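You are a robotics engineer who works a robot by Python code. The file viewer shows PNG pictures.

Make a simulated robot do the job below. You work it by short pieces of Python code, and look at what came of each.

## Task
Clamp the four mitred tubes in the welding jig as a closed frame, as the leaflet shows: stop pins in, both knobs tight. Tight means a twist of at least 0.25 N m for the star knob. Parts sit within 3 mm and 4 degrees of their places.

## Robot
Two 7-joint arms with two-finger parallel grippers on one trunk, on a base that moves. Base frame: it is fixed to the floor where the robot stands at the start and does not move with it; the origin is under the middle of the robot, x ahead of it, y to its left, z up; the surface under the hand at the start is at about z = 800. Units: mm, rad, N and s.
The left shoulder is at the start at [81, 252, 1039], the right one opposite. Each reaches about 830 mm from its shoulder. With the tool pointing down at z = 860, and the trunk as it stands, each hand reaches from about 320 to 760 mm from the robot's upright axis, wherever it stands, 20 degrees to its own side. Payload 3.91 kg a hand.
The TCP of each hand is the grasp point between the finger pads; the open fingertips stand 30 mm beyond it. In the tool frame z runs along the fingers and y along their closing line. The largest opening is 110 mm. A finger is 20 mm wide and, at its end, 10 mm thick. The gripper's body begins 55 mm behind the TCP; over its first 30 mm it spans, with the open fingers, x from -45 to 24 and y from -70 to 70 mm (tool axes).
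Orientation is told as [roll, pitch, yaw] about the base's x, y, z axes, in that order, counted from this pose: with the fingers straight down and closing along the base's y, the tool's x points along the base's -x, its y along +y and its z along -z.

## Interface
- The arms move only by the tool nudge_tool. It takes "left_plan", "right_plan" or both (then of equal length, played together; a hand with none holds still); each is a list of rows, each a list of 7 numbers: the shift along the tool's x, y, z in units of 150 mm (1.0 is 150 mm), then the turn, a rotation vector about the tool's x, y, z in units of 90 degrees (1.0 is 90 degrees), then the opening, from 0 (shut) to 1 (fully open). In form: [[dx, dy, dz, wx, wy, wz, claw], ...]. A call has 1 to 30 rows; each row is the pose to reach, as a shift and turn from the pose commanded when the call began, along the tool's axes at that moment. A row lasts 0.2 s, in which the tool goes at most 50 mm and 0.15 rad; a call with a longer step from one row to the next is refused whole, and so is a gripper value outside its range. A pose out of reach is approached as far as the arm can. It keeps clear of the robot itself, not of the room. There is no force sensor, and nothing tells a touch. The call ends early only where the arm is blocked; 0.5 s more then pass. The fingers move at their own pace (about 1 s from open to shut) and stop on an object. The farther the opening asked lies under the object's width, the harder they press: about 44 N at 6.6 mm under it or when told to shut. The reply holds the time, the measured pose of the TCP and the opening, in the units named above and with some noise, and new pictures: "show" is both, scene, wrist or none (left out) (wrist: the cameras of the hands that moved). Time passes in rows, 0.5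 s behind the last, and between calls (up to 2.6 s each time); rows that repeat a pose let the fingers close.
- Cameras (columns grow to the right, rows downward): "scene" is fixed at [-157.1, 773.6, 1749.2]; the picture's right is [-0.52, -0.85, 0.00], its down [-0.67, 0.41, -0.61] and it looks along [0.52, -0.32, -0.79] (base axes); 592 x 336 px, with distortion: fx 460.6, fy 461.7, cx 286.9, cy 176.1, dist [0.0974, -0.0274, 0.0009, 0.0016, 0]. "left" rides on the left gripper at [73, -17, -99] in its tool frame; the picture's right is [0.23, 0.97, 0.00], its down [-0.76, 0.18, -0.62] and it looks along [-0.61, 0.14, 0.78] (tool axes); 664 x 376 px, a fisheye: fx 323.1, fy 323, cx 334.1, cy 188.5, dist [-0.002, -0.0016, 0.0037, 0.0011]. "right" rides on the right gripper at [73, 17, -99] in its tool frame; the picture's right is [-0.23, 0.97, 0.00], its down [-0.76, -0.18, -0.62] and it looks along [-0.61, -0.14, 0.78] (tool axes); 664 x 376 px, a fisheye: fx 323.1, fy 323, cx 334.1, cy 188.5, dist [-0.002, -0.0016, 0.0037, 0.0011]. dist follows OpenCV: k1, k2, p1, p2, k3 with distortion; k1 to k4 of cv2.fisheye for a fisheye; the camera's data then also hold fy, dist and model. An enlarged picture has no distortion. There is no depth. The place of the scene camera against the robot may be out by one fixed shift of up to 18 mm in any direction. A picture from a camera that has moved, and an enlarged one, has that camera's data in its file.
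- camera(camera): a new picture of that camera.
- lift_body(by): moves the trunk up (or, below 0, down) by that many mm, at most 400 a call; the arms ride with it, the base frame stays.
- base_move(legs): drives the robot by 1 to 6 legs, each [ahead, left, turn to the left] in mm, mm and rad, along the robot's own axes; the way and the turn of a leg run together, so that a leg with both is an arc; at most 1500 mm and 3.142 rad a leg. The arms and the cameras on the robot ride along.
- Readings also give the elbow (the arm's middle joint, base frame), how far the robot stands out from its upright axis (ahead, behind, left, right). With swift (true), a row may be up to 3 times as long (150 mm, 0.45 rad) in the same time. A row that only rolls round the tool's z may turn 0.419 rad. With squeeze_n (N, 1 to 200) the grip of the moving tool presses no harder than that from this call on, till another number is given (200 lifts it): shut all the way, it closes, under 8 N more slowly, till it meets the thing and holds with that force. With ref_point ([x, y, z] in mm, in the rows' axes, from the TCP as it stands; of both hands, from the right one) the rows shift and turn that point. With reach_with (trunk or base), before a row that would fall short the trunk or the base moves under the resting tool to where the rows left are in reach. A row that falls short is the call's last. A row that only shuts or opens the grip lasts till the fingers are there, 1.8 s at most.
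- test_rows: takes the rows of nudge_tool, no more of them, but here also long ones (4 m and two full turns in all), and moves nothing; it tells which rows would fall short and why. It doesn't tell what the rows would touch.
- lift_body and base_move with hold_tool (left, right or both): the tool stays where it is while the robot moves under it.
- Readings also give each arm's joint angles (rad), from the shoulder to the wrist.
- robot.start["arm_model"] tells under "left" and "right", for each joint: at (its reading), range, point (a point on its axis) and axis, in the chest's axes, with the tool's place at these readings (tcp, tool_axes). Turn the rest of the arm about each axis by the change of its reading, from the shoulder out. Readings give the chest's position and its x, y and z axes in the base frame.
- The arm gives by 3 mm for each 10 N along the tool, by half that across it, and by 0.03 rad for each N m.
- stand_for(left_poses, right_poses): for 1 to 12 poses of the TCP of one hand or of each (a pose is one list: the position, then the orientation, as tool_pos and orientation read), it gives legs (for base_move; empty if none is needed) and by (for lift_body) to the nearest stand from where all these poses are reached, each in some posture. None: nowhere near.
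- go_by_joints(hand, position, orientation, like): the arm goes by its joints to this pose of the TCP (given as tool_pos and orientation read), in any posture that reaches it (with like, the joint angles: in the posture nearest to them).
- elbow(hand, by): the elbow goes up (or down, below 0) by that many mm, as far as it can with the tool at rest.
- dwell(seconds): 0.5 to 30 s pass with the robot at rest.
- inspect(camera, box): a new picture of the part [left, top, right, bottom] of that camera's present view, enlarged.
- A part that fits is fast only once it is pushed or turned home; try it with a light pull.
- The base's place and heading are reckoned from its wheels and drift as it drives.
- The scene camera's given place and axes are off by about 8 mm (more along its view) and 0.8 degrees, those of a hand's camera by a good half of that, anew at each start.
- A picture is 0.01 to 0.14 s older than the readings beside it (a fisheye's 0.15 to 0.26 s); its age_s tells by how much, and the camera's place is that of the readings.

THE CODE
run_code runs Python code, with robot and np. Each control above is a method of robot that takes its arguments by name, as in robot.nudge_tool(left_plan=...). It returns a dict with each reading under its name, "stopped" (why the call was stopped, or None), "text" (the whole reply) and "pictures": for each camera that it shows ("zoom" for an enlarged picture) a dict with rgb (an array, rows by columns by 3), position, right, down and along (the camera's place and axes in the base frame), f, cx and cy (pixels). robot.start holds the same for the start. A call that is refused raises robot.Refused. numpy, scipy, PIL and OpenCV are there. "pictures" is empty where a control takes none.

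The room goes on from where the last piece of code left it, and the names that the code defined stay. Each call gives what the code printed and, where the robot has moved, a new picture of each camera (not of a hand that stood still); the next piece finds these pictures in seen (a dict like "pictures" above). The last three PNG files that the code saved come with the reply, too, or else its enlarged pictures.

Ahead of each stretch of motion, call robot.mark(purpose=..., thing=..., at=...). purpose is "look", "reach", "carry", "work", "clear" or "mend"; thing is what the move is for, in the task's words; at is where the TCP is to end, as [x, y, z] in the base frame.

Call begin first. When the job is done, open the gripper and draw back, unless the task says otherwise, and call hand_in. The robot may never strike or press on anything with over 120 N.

Request:
begin()

```text
The code runs in /workdir/runs/start0.
clock: 0.0
left_tool_pos: [409.5, 139.4, 1162.3]
left_orientation: [-0.002, -0.003, 0.002]
left_finger_gap: 109.9
left_joint angles: [2.721, 0.545, -1.302, 1.702, 2.178, -2.011, 1.368]
left_elbow: [332.1, 397.5, 1204.1]
right_tool_pos: [448.7, -233.0, 1172.4]
right_orientation: [0.0, -0.003, 0.0]
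right_finger_gap: 109.7
right_joint angles: [2.876, 0.721, -1.567, 1.593, 2.162, -2.011, 1.011]
right_elbow: [283.6, -447.9, 1218.6]
trunk travel left (down, up): [-300.0, 214.0]
robot x, y, heading: [2.4, 1.1, -0.001]
stands out: [500.0, 316.0, 472.0, 517.0]
chest position: [64.2, -0.1, 1050.5]
chest axes: [[0.8328, 0.0, -0.5536], [0.0, 1.0, 0.0], [0.5536, 0.0, 0.8328]]
at 0 s; pictures: scene, right, left
```

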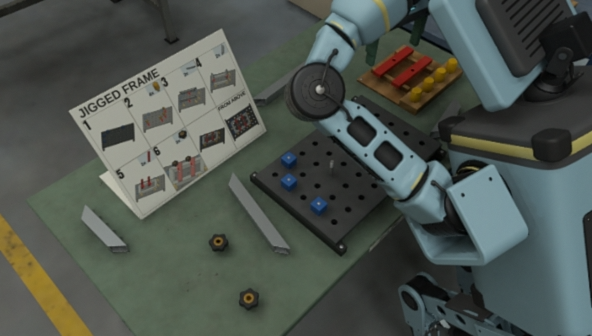

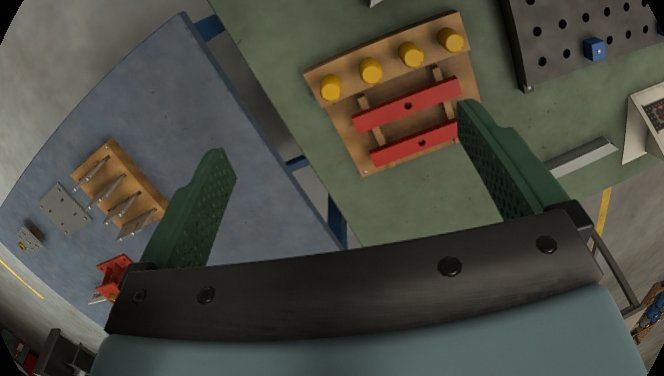

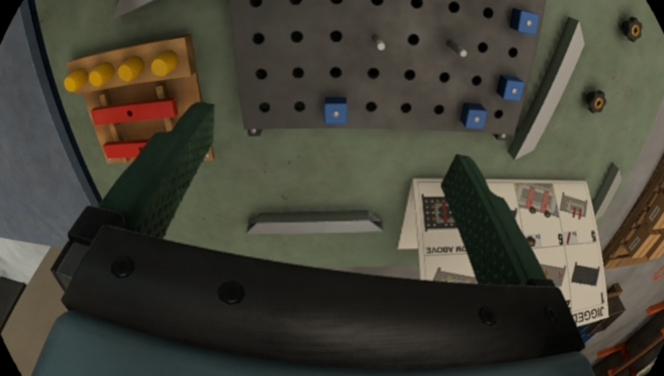

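```python
from PIL import Image
import cv2, json
print(robot.start.keys())
print({k:(v if k!='rgb' else v.shape) for k,v in robot.start['pictures']['scene'].items()})
print({k:(v if k!='rgb' else v.shape) for k,v in robot.start['pictures']['left'].items()})
r=robot.inspect(camera='scene', box=[60,20,280,225])
z=r['pictures']['zoom']
print({k:(v if k!='rgb' else v.shape) for k,v in z.items()})
Image.fromarray(z['rgb']).save('leaf.png')
print(robot.start['arm_model'])
```

```text
dict_keys(['stopped', 'text', 'clock', 'left_tool_pos', 'left_orientation', 'left_finger_gap', 'left_joint angles', 'left_elbow', 'right_tool_pos', 'right_orientation', 'right_finger_gap', 'right_joint angles', 'right_elbow', 'trunk travel left (down, up)', 'robot x, y, heading', 'stands out', 'chest position', 'chest axes', 'pictures', 'arm_model'])
{'position': array([-157.1,  773.6, 1749.2]), 'right': array([-0.5243, -0.8516,  0.    ]), 'down': array([-0.6736,  0.4147, -0.6118]), 'along': array([ 0.521 , -0.3207, -0.791 ]), 'f': 460.6, 'cx': 286.9, 'cy': 176.1, 'fy': 461.7, 'dist': array([ 0.0974, -0.0274,  0.0009,  0.0016,  0.    ]), 'model': 'radial', 'age_s': 0.038, 'rgb': (336, 592, 3)}
{'position': array([ 336.3,  122.6, 1258.2]), 'right': array([-2.287e-01,  9.735e-01, -6.000e-04]), 'down': array([0.7614, 0.1793, 0.623 ]), 'along': array([ 0.6065,  0.142 , -0.7822]), 'f': 323.1, 'cx': 334.1, 'cy': 188.5, 'fy': 323.0, 'dist': array([-0.002 , -0.0016,  0.0037,  0.0011]), 'model': 'fisheye', 'age_s': 0.171, 'rgb': (376, 664, 3)}
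{'position': array([-157.1,  773.6, 1749.2]), 'right': array([-0.5243, -0.8516,  0.    ]), 'down': array([-0.6736,  0.4147, -0.6118]), 'along': array([ 0.521 , -0.3207, -0.791 ]), 'f': 759.5, 'cx': 485.0, 'cy': 254.2, 'age_s': 0.038, 'rgb': (335, 592, 3)}
{'left': {'at': [2.72027, 0.54367, -1.30236, 1.7017, 2.17782, -2.00992, 1.36799], 'range': [[-1.15192, 2.96706], [-0.40143, 2.56563], [-2.56563, 2.56563], [0.03491, 2.51327], [-2.86234, 2.86234], [-2.00713, 2.00713], [-3.00197, 3.00197]], 'point': [[20.0, 182.0, 0.0], [20.0, 252.0, 0.0], [54.9, 303.7, 78.0], [135.3, 399.4, 276.8], [137.4, 324.5, 347.1], [120.0, 139.5, 442.6], [150.5, 139.4, 396.8]], 'axis': [[0.0, -1.0, 0.0], [-0.9125, 0.0, 0.409], [-0.35, -0.5174, -0.7809], [0.936, -0.2269, -0.2692], [0.0833, 0.8856, -0.4569], [-0.8148, -0.2034, -0.5429], [-0.5547, 0.0013, 0.8321]], 'slides': [False, False, False, False, False, False, False], 'tcp': [225.4, 139.3, 284.5], 'tool_axes': [[-0.8321, -0.0021, -0.5547], [-0.001, 1.0, -0.0022], [0.5547, -0.0013, -0.8321]]}, 'right': {'at': [2.87595, 0.7203, -1.56713, 1.59366, 2.16194, -2.0101, 1.0102], 'range': [[-1.15192, 2.96706], [-0.40143, 2.56563], [-2.56563, 2.56563], [0.03491, 2.51327], [-2.86234, 2.86234], [-2.00713, 2.00713], [-3.00197, 3.00197]], 'point': [[20.0, -182.0, 0.0], [20.0, -252.0, 0.0], [39.7, -317.9, 72.4], [90.8, -449.0, 260.5], [113.0, -392.9, 343.7], [147.5, -232.8, 473.4], [178.0, -232.7, 427.6]], 'axis': [[0.0, -1.0, 0.0], [0.9649, 0.0, -0.2626], [0.1974, -0.6596, 0.7253], [-0.9656, -0.0028, 0.2602], [0.165, 0.7665, 0.6207], [0.7051, -0.5317, 0.4691], [0.554, 0.0001, -0.8325]], 'slides': [False, False, False, False, False, False, False], 'tcp': [252.8, -232.7, 315.2], 'tool_axes': [[-0.8325, 0.0, -0.554], [-0.0001, 1.0, 0.0001], [0.554, 0.0001, -0.8325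]]}}
at 0 s; pictures: leaf.png
```

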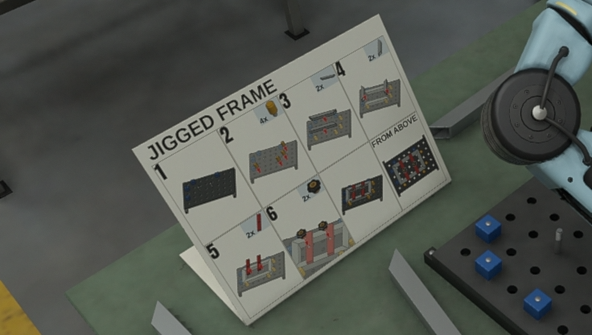

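```python
def zoom(cam, box, name=None, scale=2):
    r=robot.inspect(camera=cam, box=[int(b) for b in box])
    z=r['pictures']['zoom']
    if name:
        im=Image.fromarray(z['rgb'])
        im=im.resize((int(im.width*scale),int(im.height*scale)),Image.LANCZOS)
        im.save(name)
    return z
z1=zoom('scene',[85,90,185,165],'a.png')
z2=zoom('scene',[160,35,260,125],'b.png')
z3=zoom('scene',[180,85,280,160],'c.png')
```

```text
at 0 s; pictures: a.png, b.png, c.png
```

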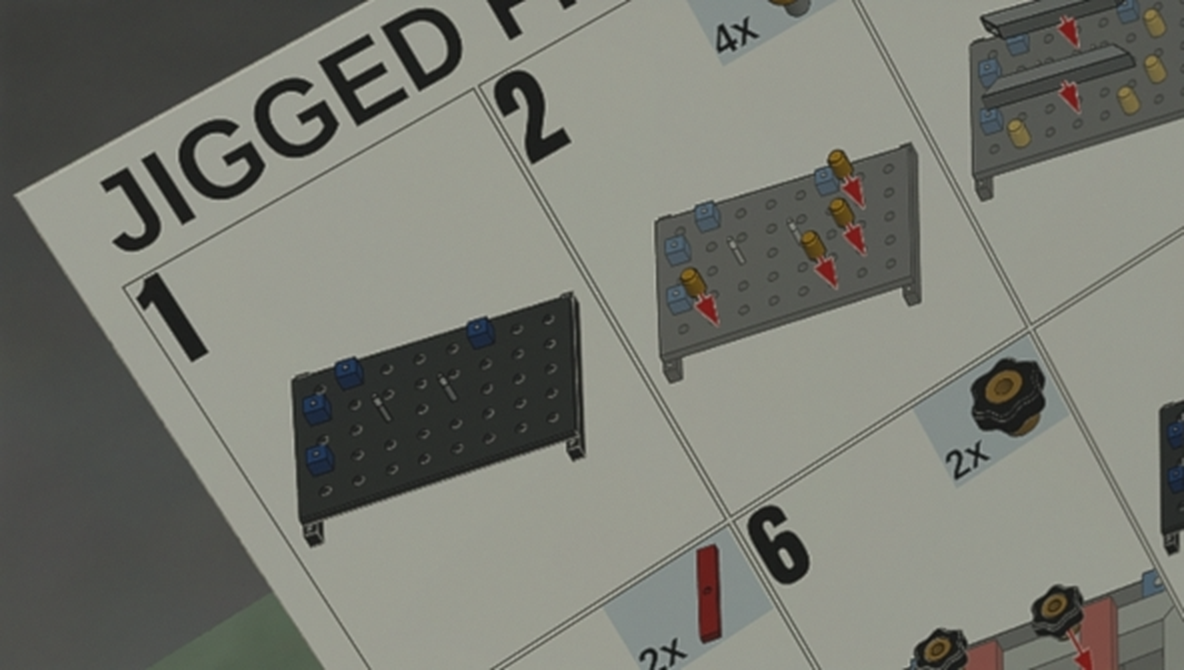

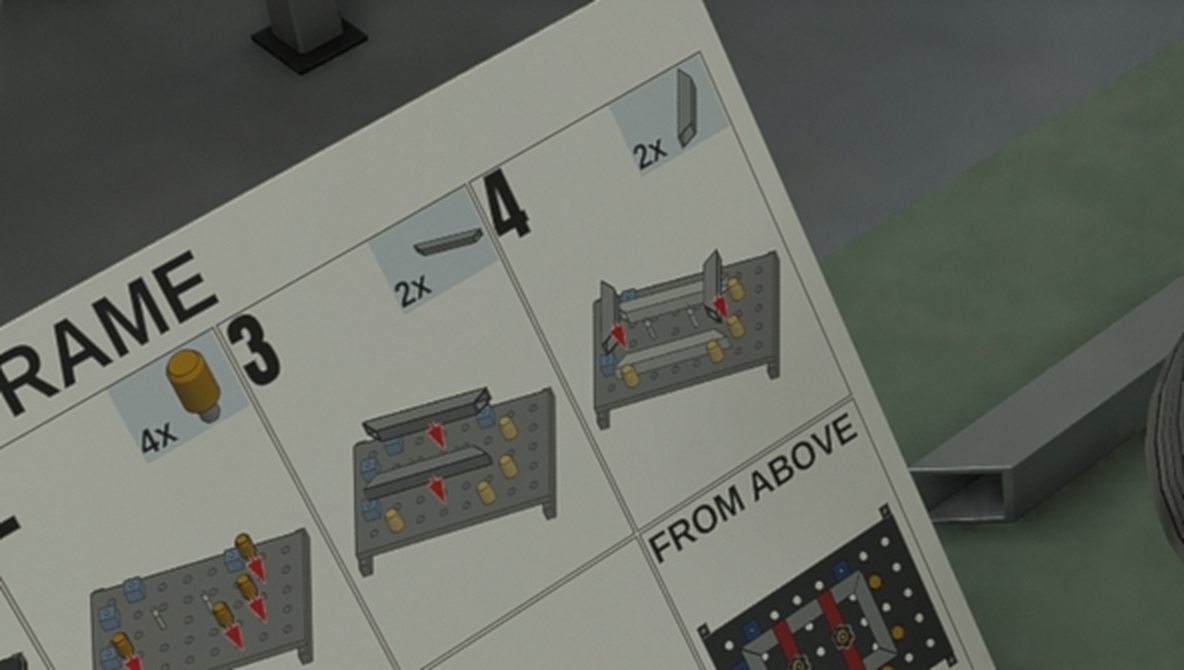

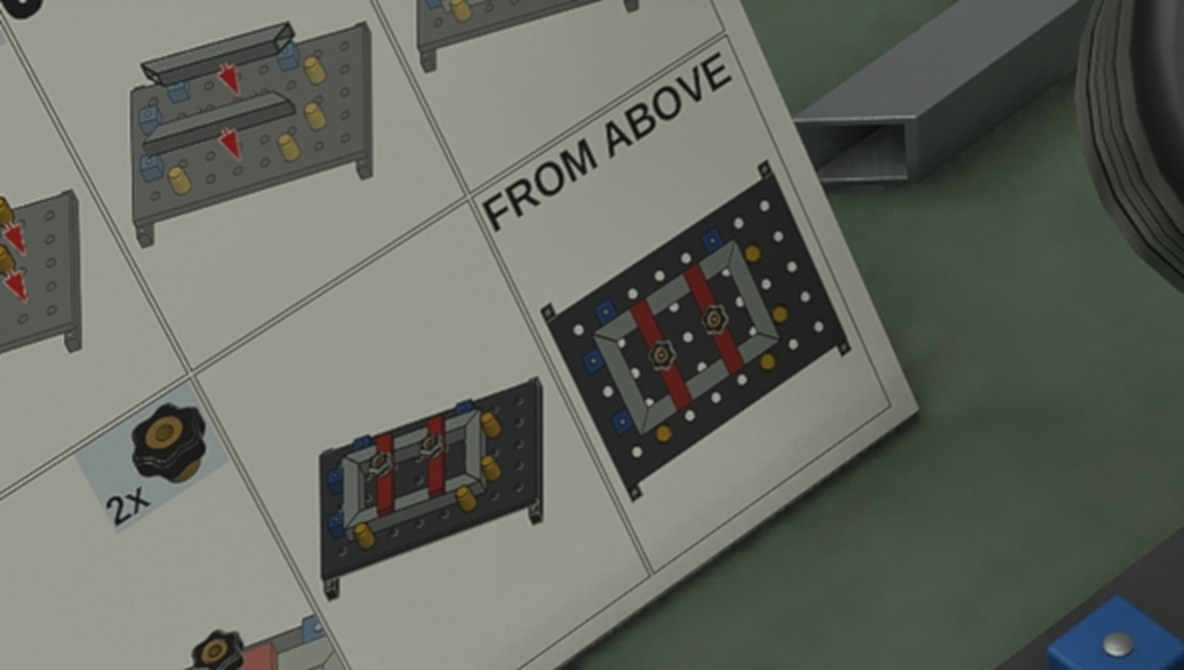

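```python
z1=zoom('scene',[215,95,275,150],'a.png')
z2=zoom('scene',[110,140,215,210],'b.png')
z3=zoom('left',[410,165,600,300],'c.png')
```

```text
at 0 s; pictures: a.png, b.png, c.png
```

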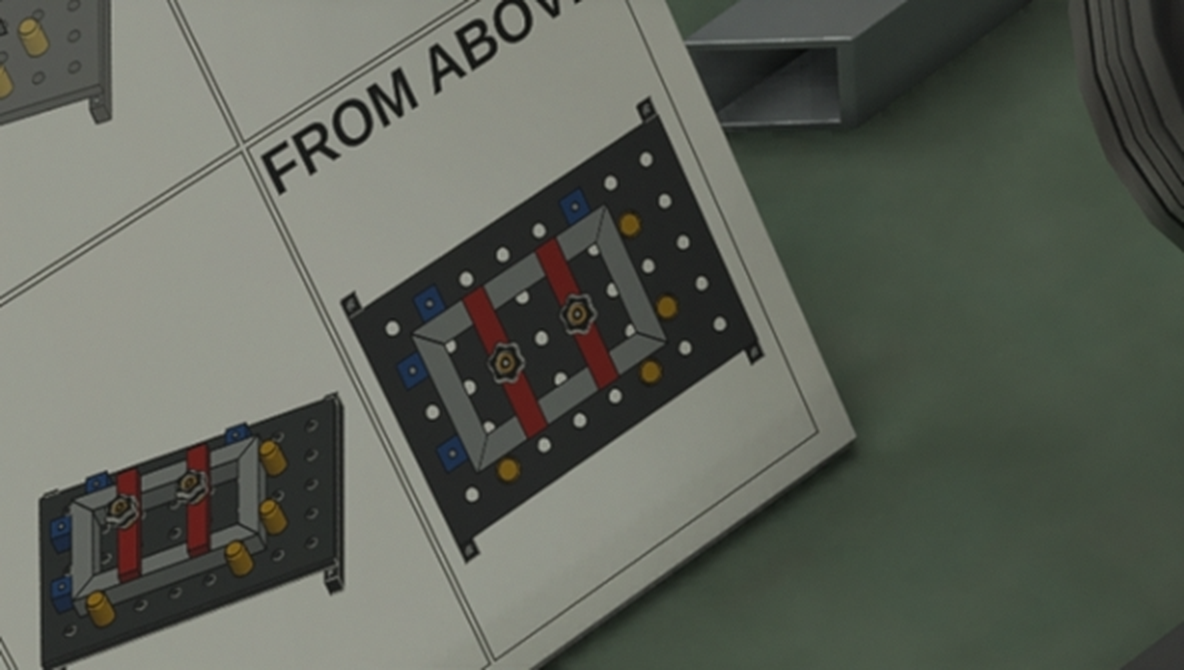

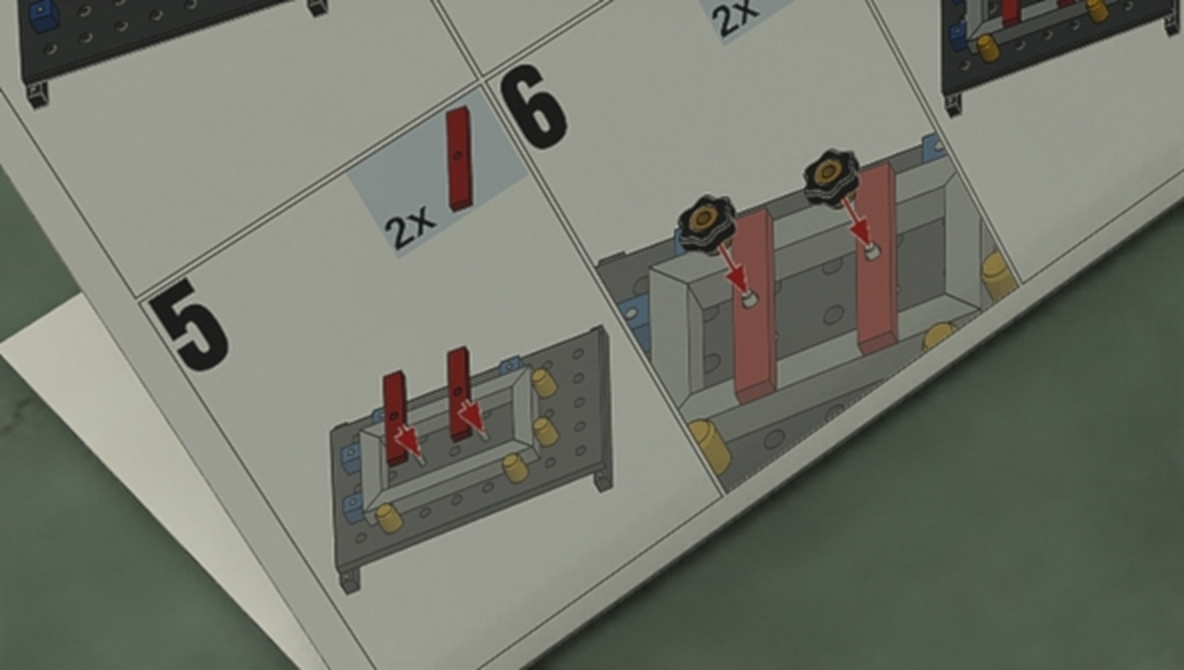

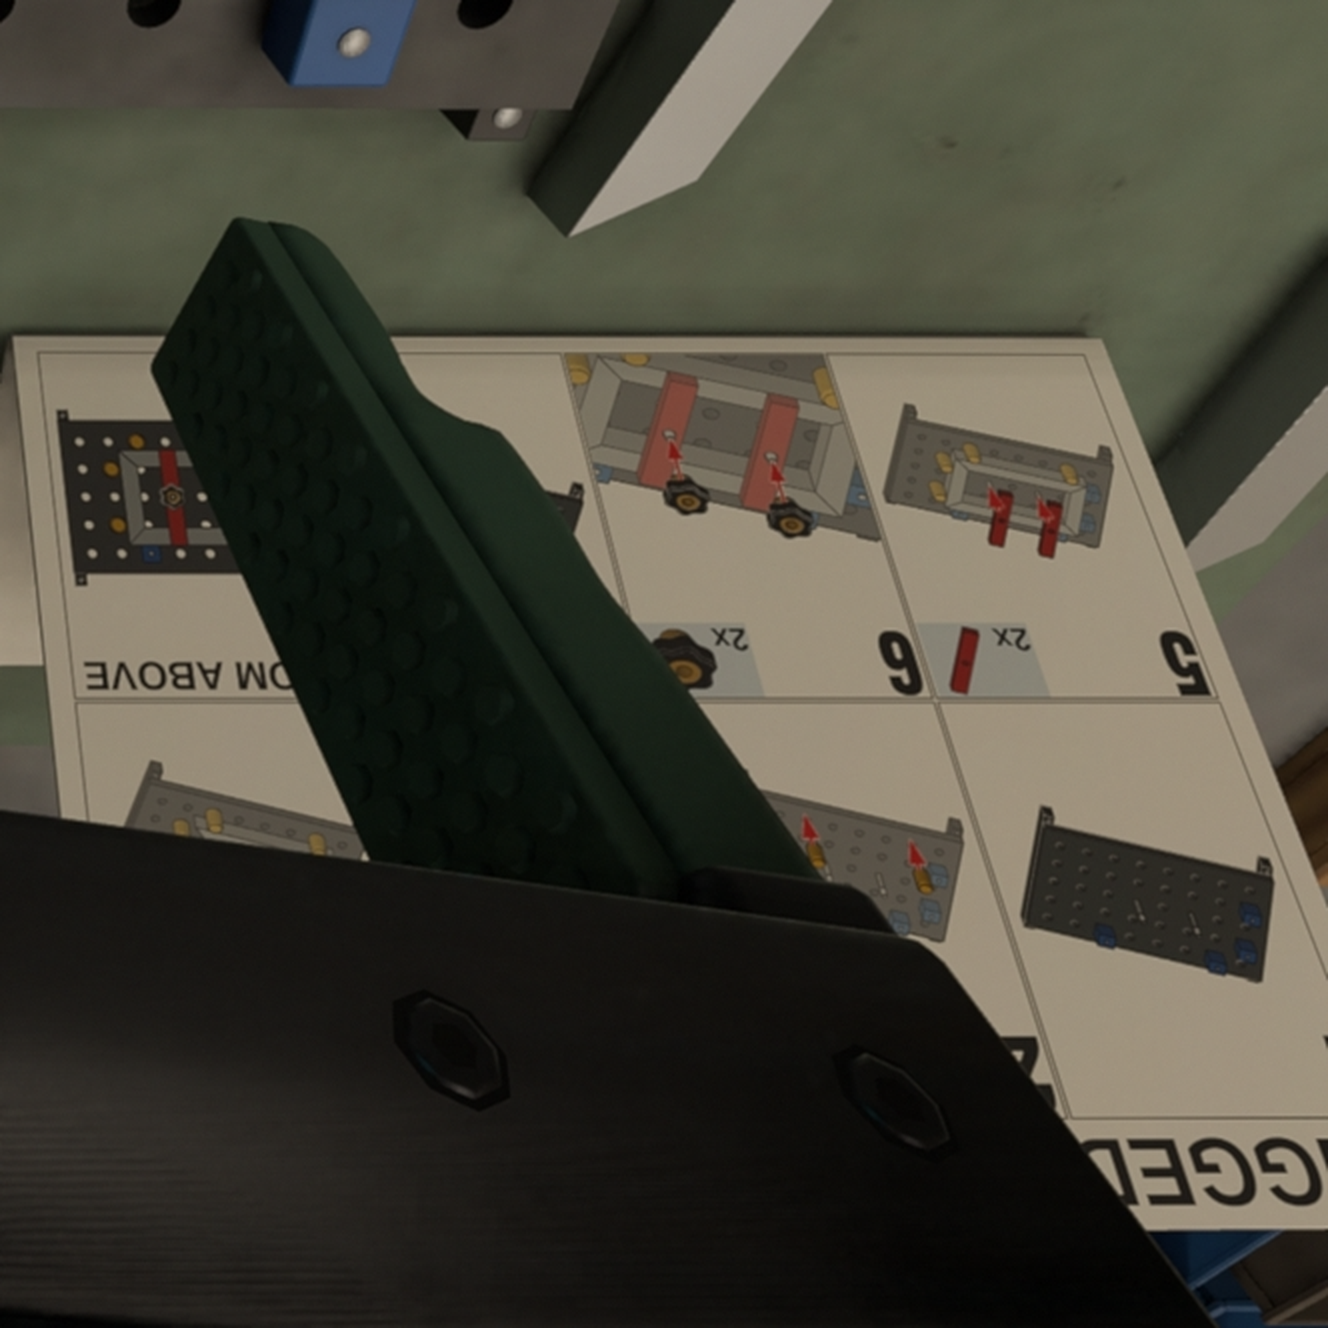

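```python
from scipy.spatial.transform import Rotation as Rot
from scipy.optimize import least_squares
np.set_printoptions(precision=2, suppress=True, linewidth=150)
def proj(p,P):
    P=np.atleast_2d(np.asarray(P,float))-p['position']
    x=P@p['right']; y=P@p['down']; z=P@p['along']
    m=p.get('model'); fy=p.get('fy',p['f'])
    if m=='fisheye':
        r=np.hypot(x,y); th=np.arctan2(r,z); k=p['dist']
        td=th*(1+k[0]*th**2+k[1]*th**4+k[2]*th**6+k[3]*th**8)
        s=td/np.maximum(r,1e-9); u=x*s; v=y*s
    elif m=='radial':
        a=x/z;b=y/z;r2=a*a+b*b;k=p['dist']
        s=1+k[0]*r2+k[1]*r2**2+k[4]*r2**3
        u=a*s+2*k[2]*a*b+k[3]*(r2+2*a*a); v=b*s+k[2]*(r2+2*b*b)+2*k[3]*a*b
    else:
        u=x/z;v=y/z
    return np.stack([u*p['f']+p['cx'],v*fy+p['cy']],-1)
def ray(p,uv):
    uv=np.atleast_2d(np.asarray(uv,float)); m=p.get('model'); fy=p.get('fy',p['f'])
    a=(uv[:,0]-p['cx'])/p['f']; b=(uv[:,1]-p['cy'])/fy
    if m=='fisheye':
        td=np.hypot(a,b); th=td.copy(); k=p['dist']
        for _ in range(20):
            th=td/(1+k[0]*th**2+k[1]*th**4+k[2]*th**6+k[3]*th**8)
        s=np.sin(th)/np.maximum(td,1e-9); d=np.stack([a*s,b*s,np.cos(th)],-1)
    elif m=='radial':
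        K=np.array([[p['f'],0,p['cx']],[0,fy,p['cy']],[0,0,1]])
        q=cv2.undistortPoints(uv.reshape(-1,1,2),K,np.array(p['dist'])).reshape(-1,2)
        d=np.c_[q,np.ones(len(q))]
    else: d=np.stack([a,b,np.ones_like(a)],-1)
    D=d@np.array([p['right'],p['down'],p['along']])
    return D/np.linalg.norm(D,axis=1,keepdims=True)
def onz(p,uv,z):
    D=ray(p,uv); t=(z-p['position'][2])/D[:,2]
    return p['position']+D*t[:,None]
def ortho(p,xr,yr,z,res=1.0,grid=50,name=None):
    # top view: up = +x, left = +y
    xs=np.arange(xr[1],xr[0],-res); ys=np.arange(yr[1],yr[0],-res)
    X,Y=np.meshgrid(xs,ys,indexing='ij')
    uv=proj(p,np.c_[X.ravel(),Y.ravel(),np.full(X.size,z)]).astype(np.float32)
    im=cv2.remap(p['rgb'],uv[:,0].reshape(X.shape),uv[:,1].reshape(X.shape),cv2.INTER_CUBIC)
    im=im.copy()
    if grid:
        for x in np.arange(np.ceil(xr[0]/grid)*grid,xr[1],grid):
            r=int(round((xr[1]-x)/res)); cv2.line(im,(0,r),(12,r),(255,255,0),1); cv2.putText(im,str(int(x)),(14,r+4),0,0.4,(255,255,0),1)
            for y in np.arange(np.ceil(yr[0]/grid)*grid,yr[1],grid):
                c=int(round((yr[1]-y)/res)); cv2.drawMarker(im,(c,r),(255,255,0),cv2.MARKER_CROSS,5,1)
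        for y in np.arange(np.ceil(yr[0]/grid)*grid,yr[1],grid):
            c=int(round((yr[1]-y)/res)); cv2.putText(im,str(int(y)),(c-12,12),0,0.4,(255,255,0),1)
    if name: Image.fromarray(im).save(name)
    return im
S0=robot.start['pictures']
ortho(S0['scene'],(200,900),(-450,800),800,1.0,name='a.png')
ortho(S0['left'],(200,900),(-450,800),800,1.0,name='b.png')
ortho(S0['right'],(200,900),(-450,800),800,1.0,name='c.png')
```

```text
at 0 s; pictures: a.png, b.png, c.png
```

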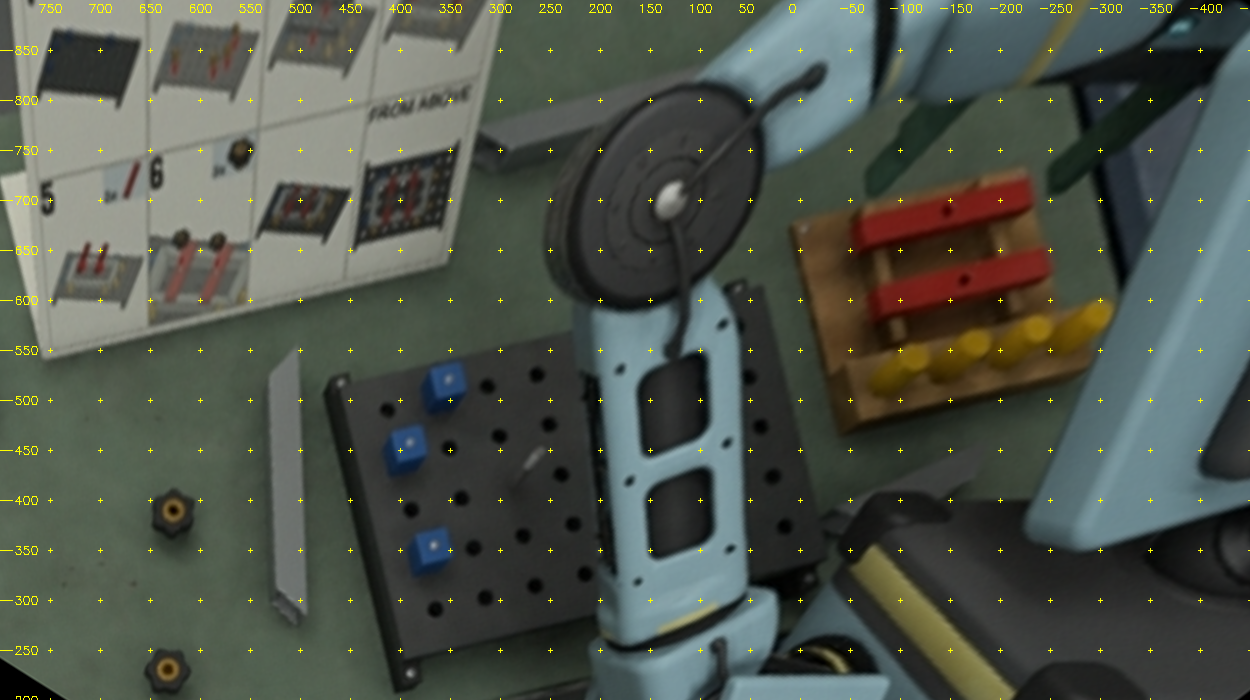

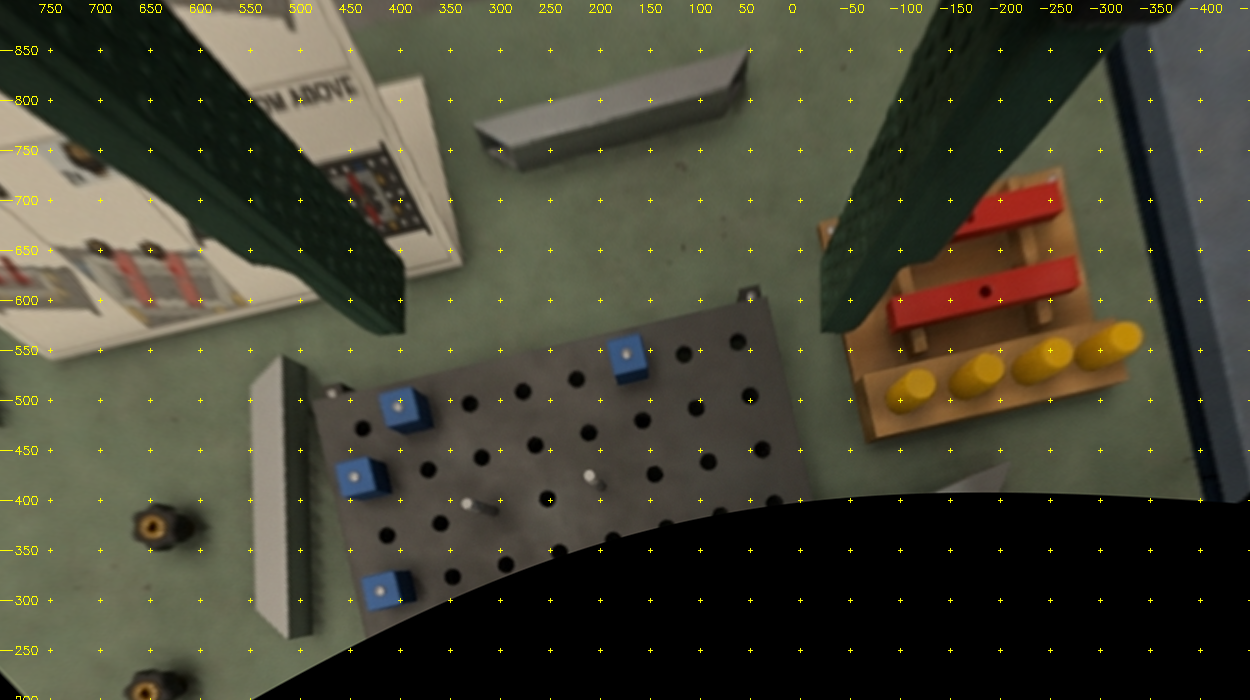

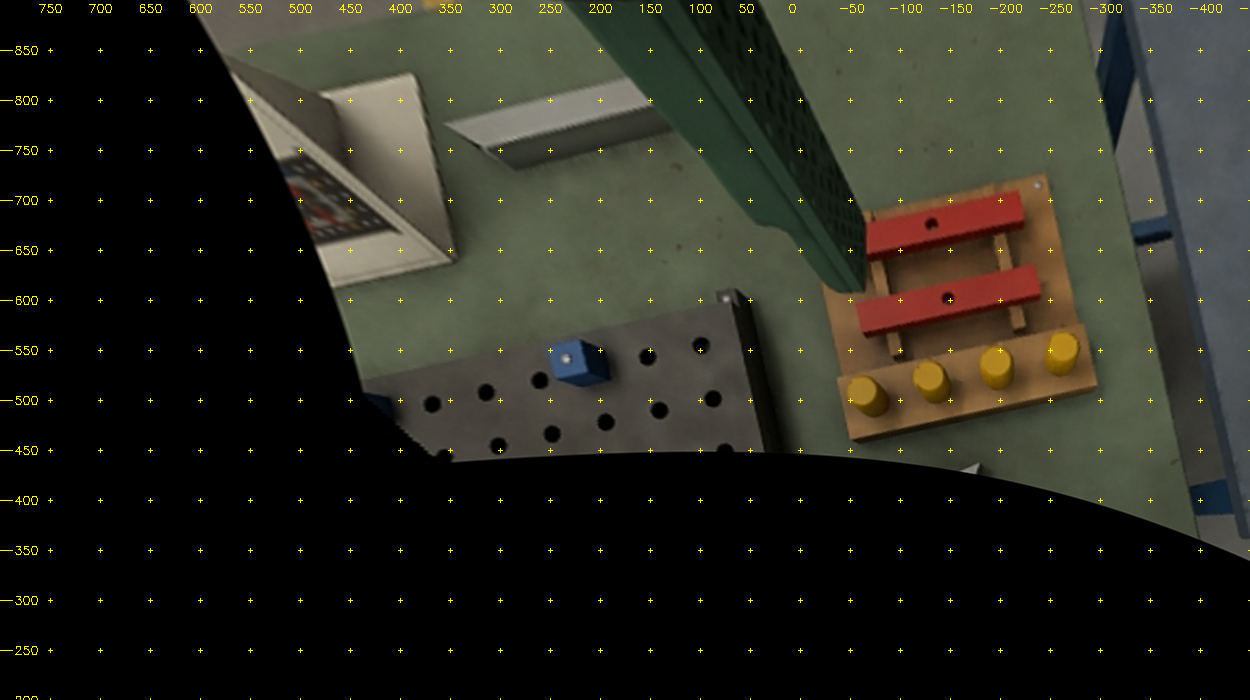

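```python
zL1=zoom('left',[225,0,400,150],'a.png')
zL2=zoom('left',[380,0,555,150],'b.png')
zR1=zoom('right',[295,0,485,185],'c.png')
for z in (zL1,zL2,zR1): print({k:(v if k!='rgb' else v.shape) for k,v in z.items()})
```

```text
{'position': array([ 336.3,  122.6, 1258.2]), 'right': array([-0.23,  0.97, -0.  ]), 'down': array([0.76, 0.18, 0.62]), 'along': array([ 0.61,  0.14, -0.78]), 'f': 1044.4, 'cx': 418.4, 'cy': 756.0, 'age_s': 0.171, 'rgb': (664, 664, 3)}
{'position': array([ 336.3,  122.6, 1258.2]), 'right': array([-0.23,  0.97, -0.  ]), 'down': array([0.76, 0.18, 0.62]), 'along': array([ 0.61,  0.14, -0.78]), 'f': 817.1, 'cx': -117.7, 'cy': 714.8, 'age_s': 0.171, 'rgb': (664, 664, 3)}
{'position': array([ 375.4, -216.3, 1270.2]), 'right': array([0.23, 0.97, 0.  ]), 'down': array([ 0.76, -0.18,  0.62]), 'along': array([ 0.61, -0.14, -0.78]), 'f': 924.8, 'cx': 127.5, 'cy': 671.9, 'age_s': 0.218, 'rgb': (664, 664, 3)}
at 0 s; pictures: a.png, b.png, c.png
```

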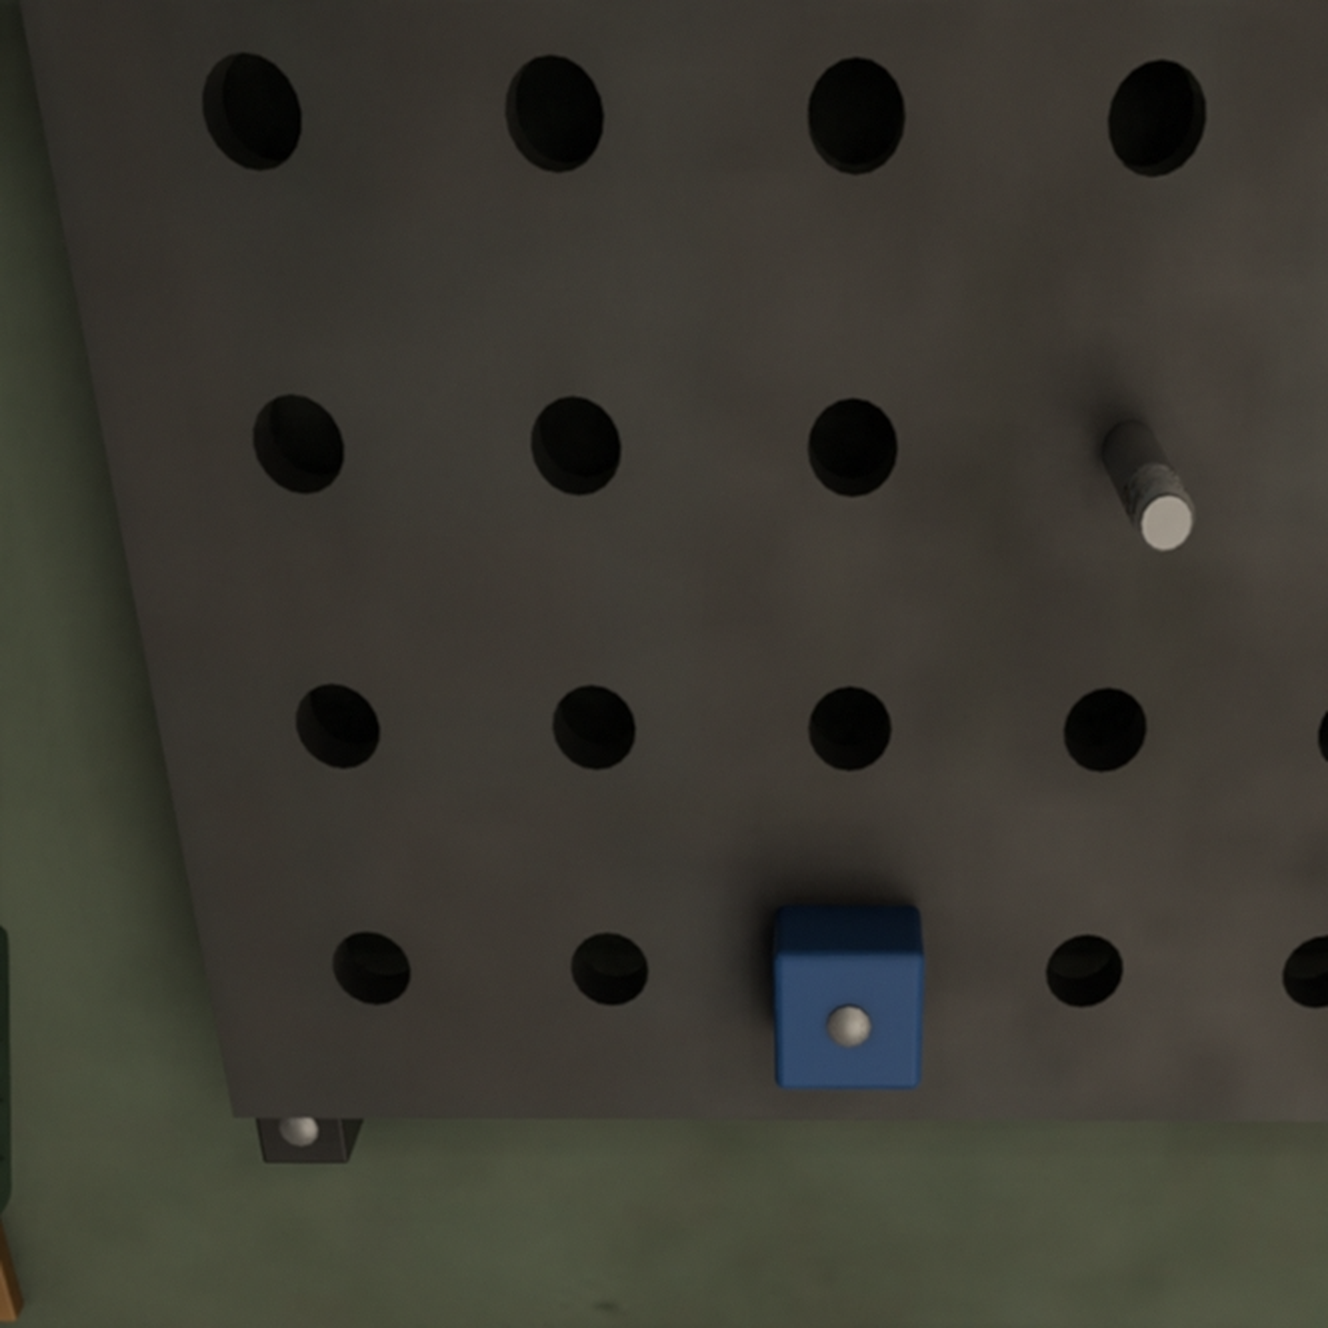

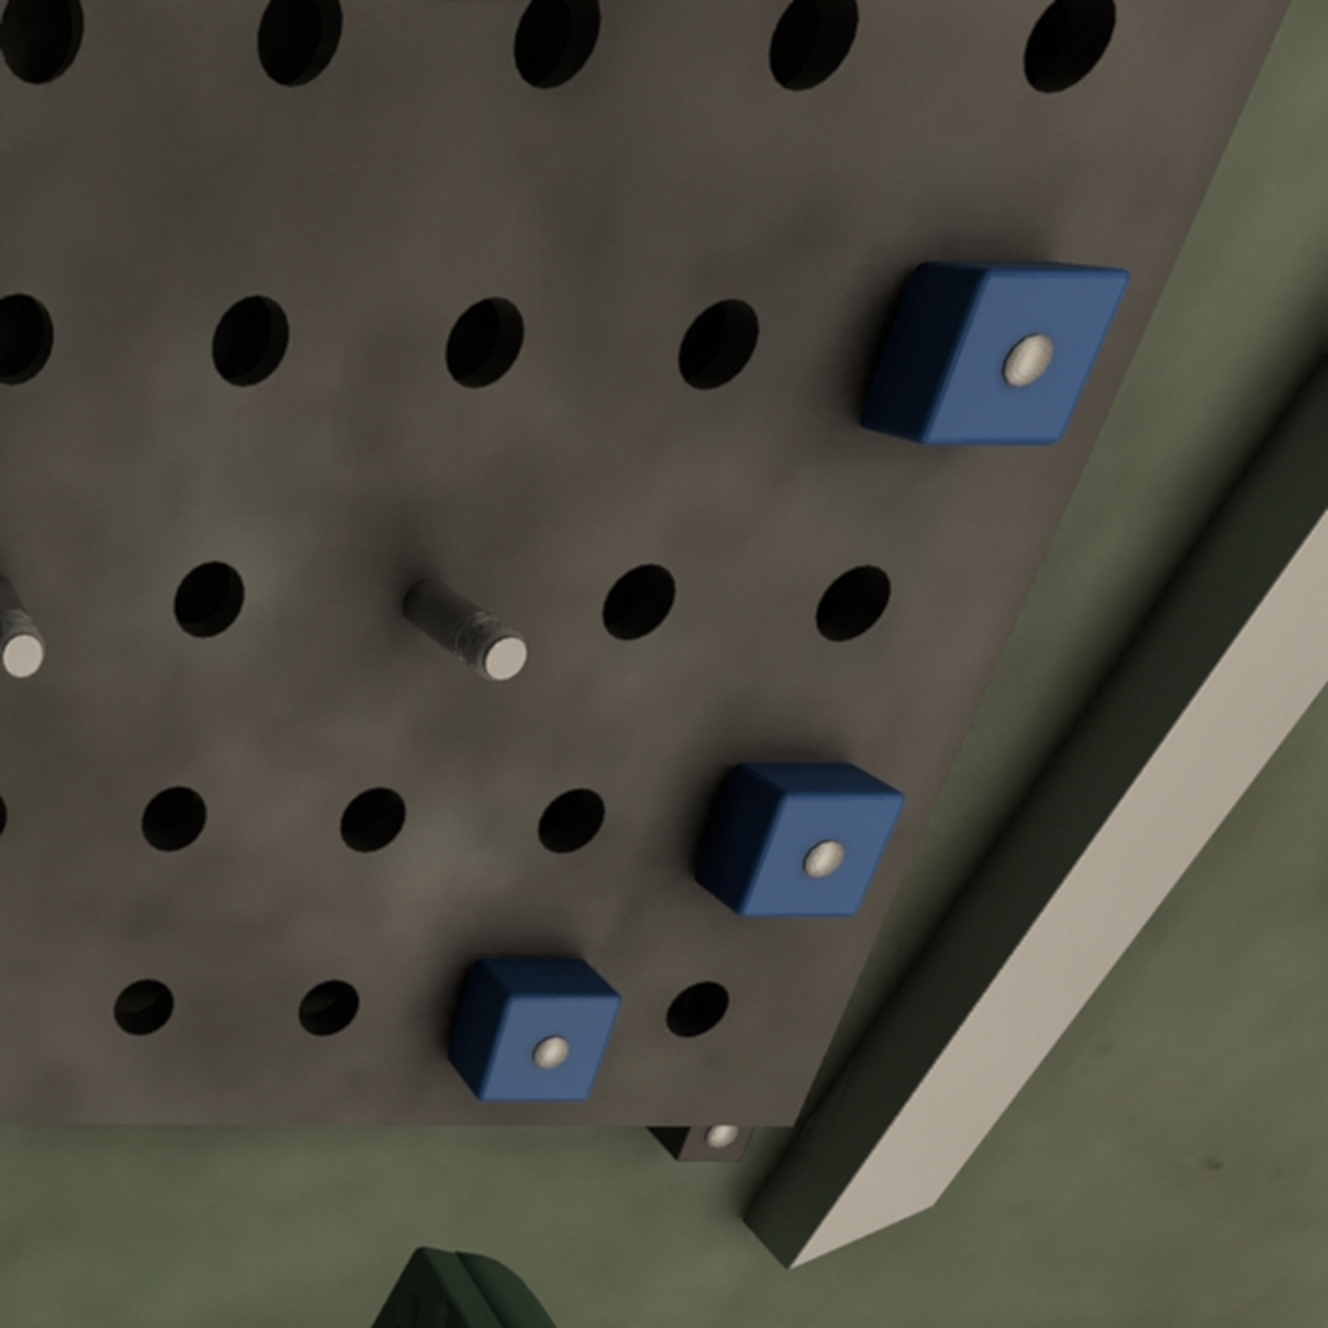

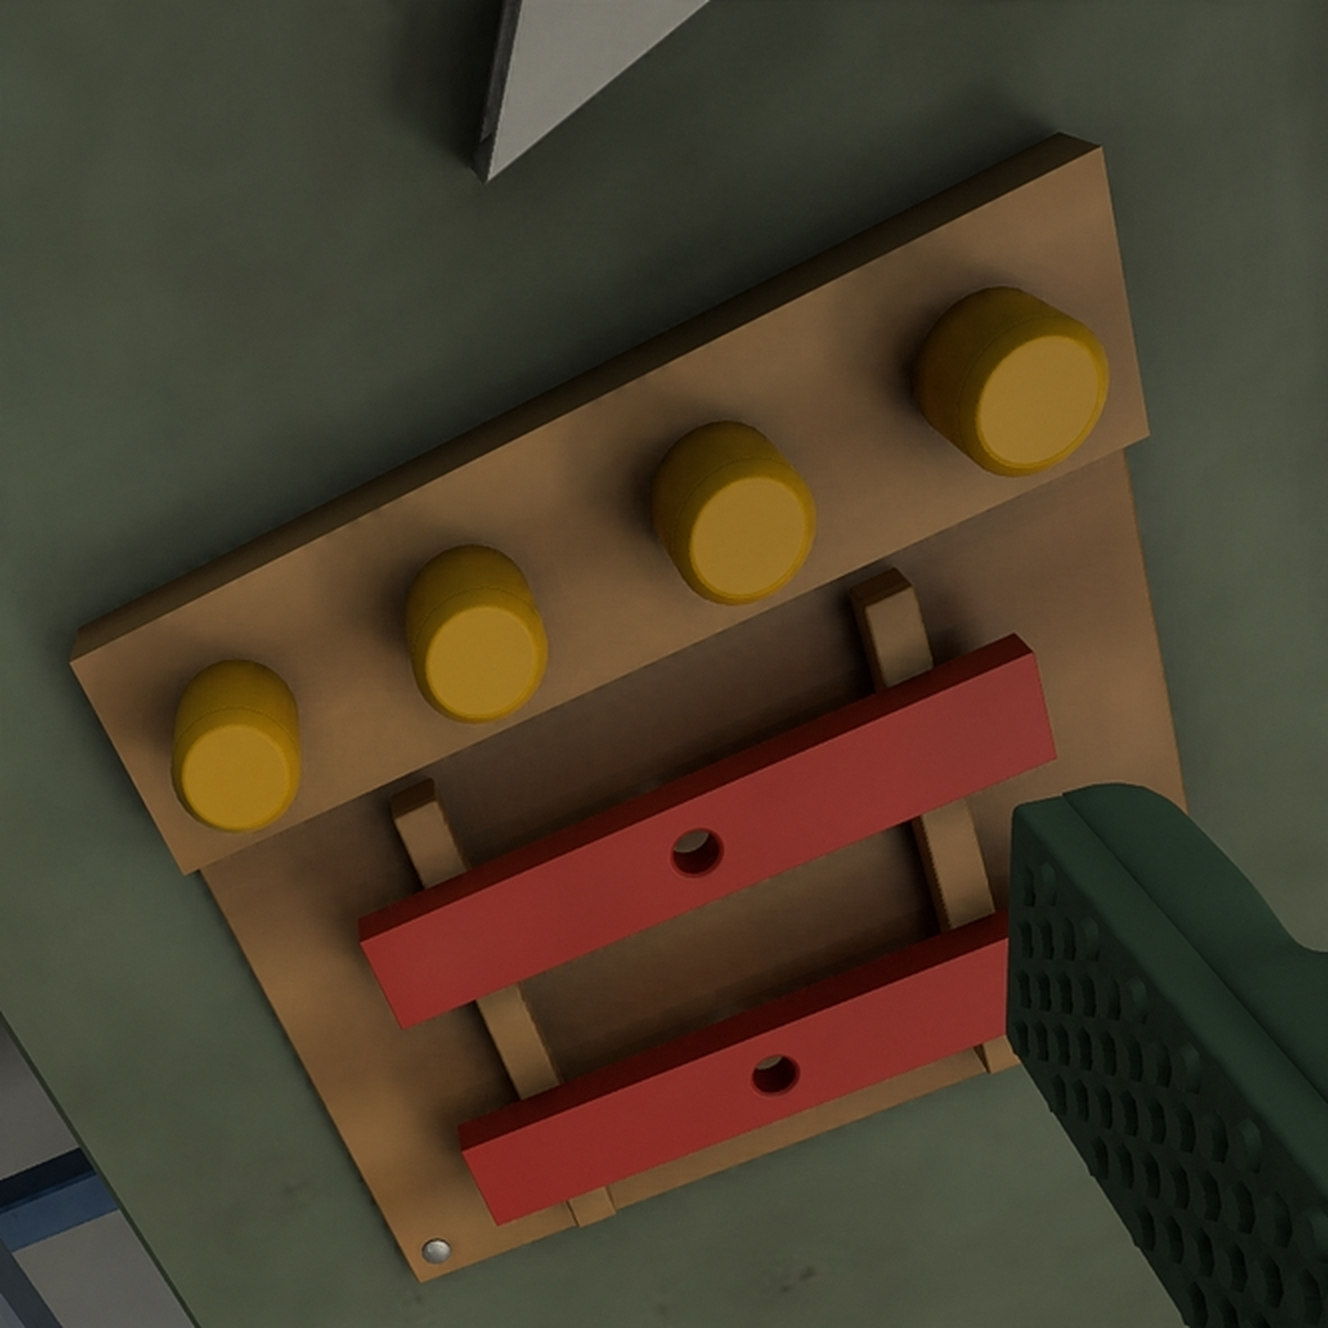

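```python
zS1=zoom('scene',[350,35,475,120],'a.png')
zS2=zoom('scene',[190,220,290,320],'b.png')
zS3=zoom('scene',[240,135,360,260],'c.png')
```

```text
at 0 s; pictures: a.png, b.png, c.png
```

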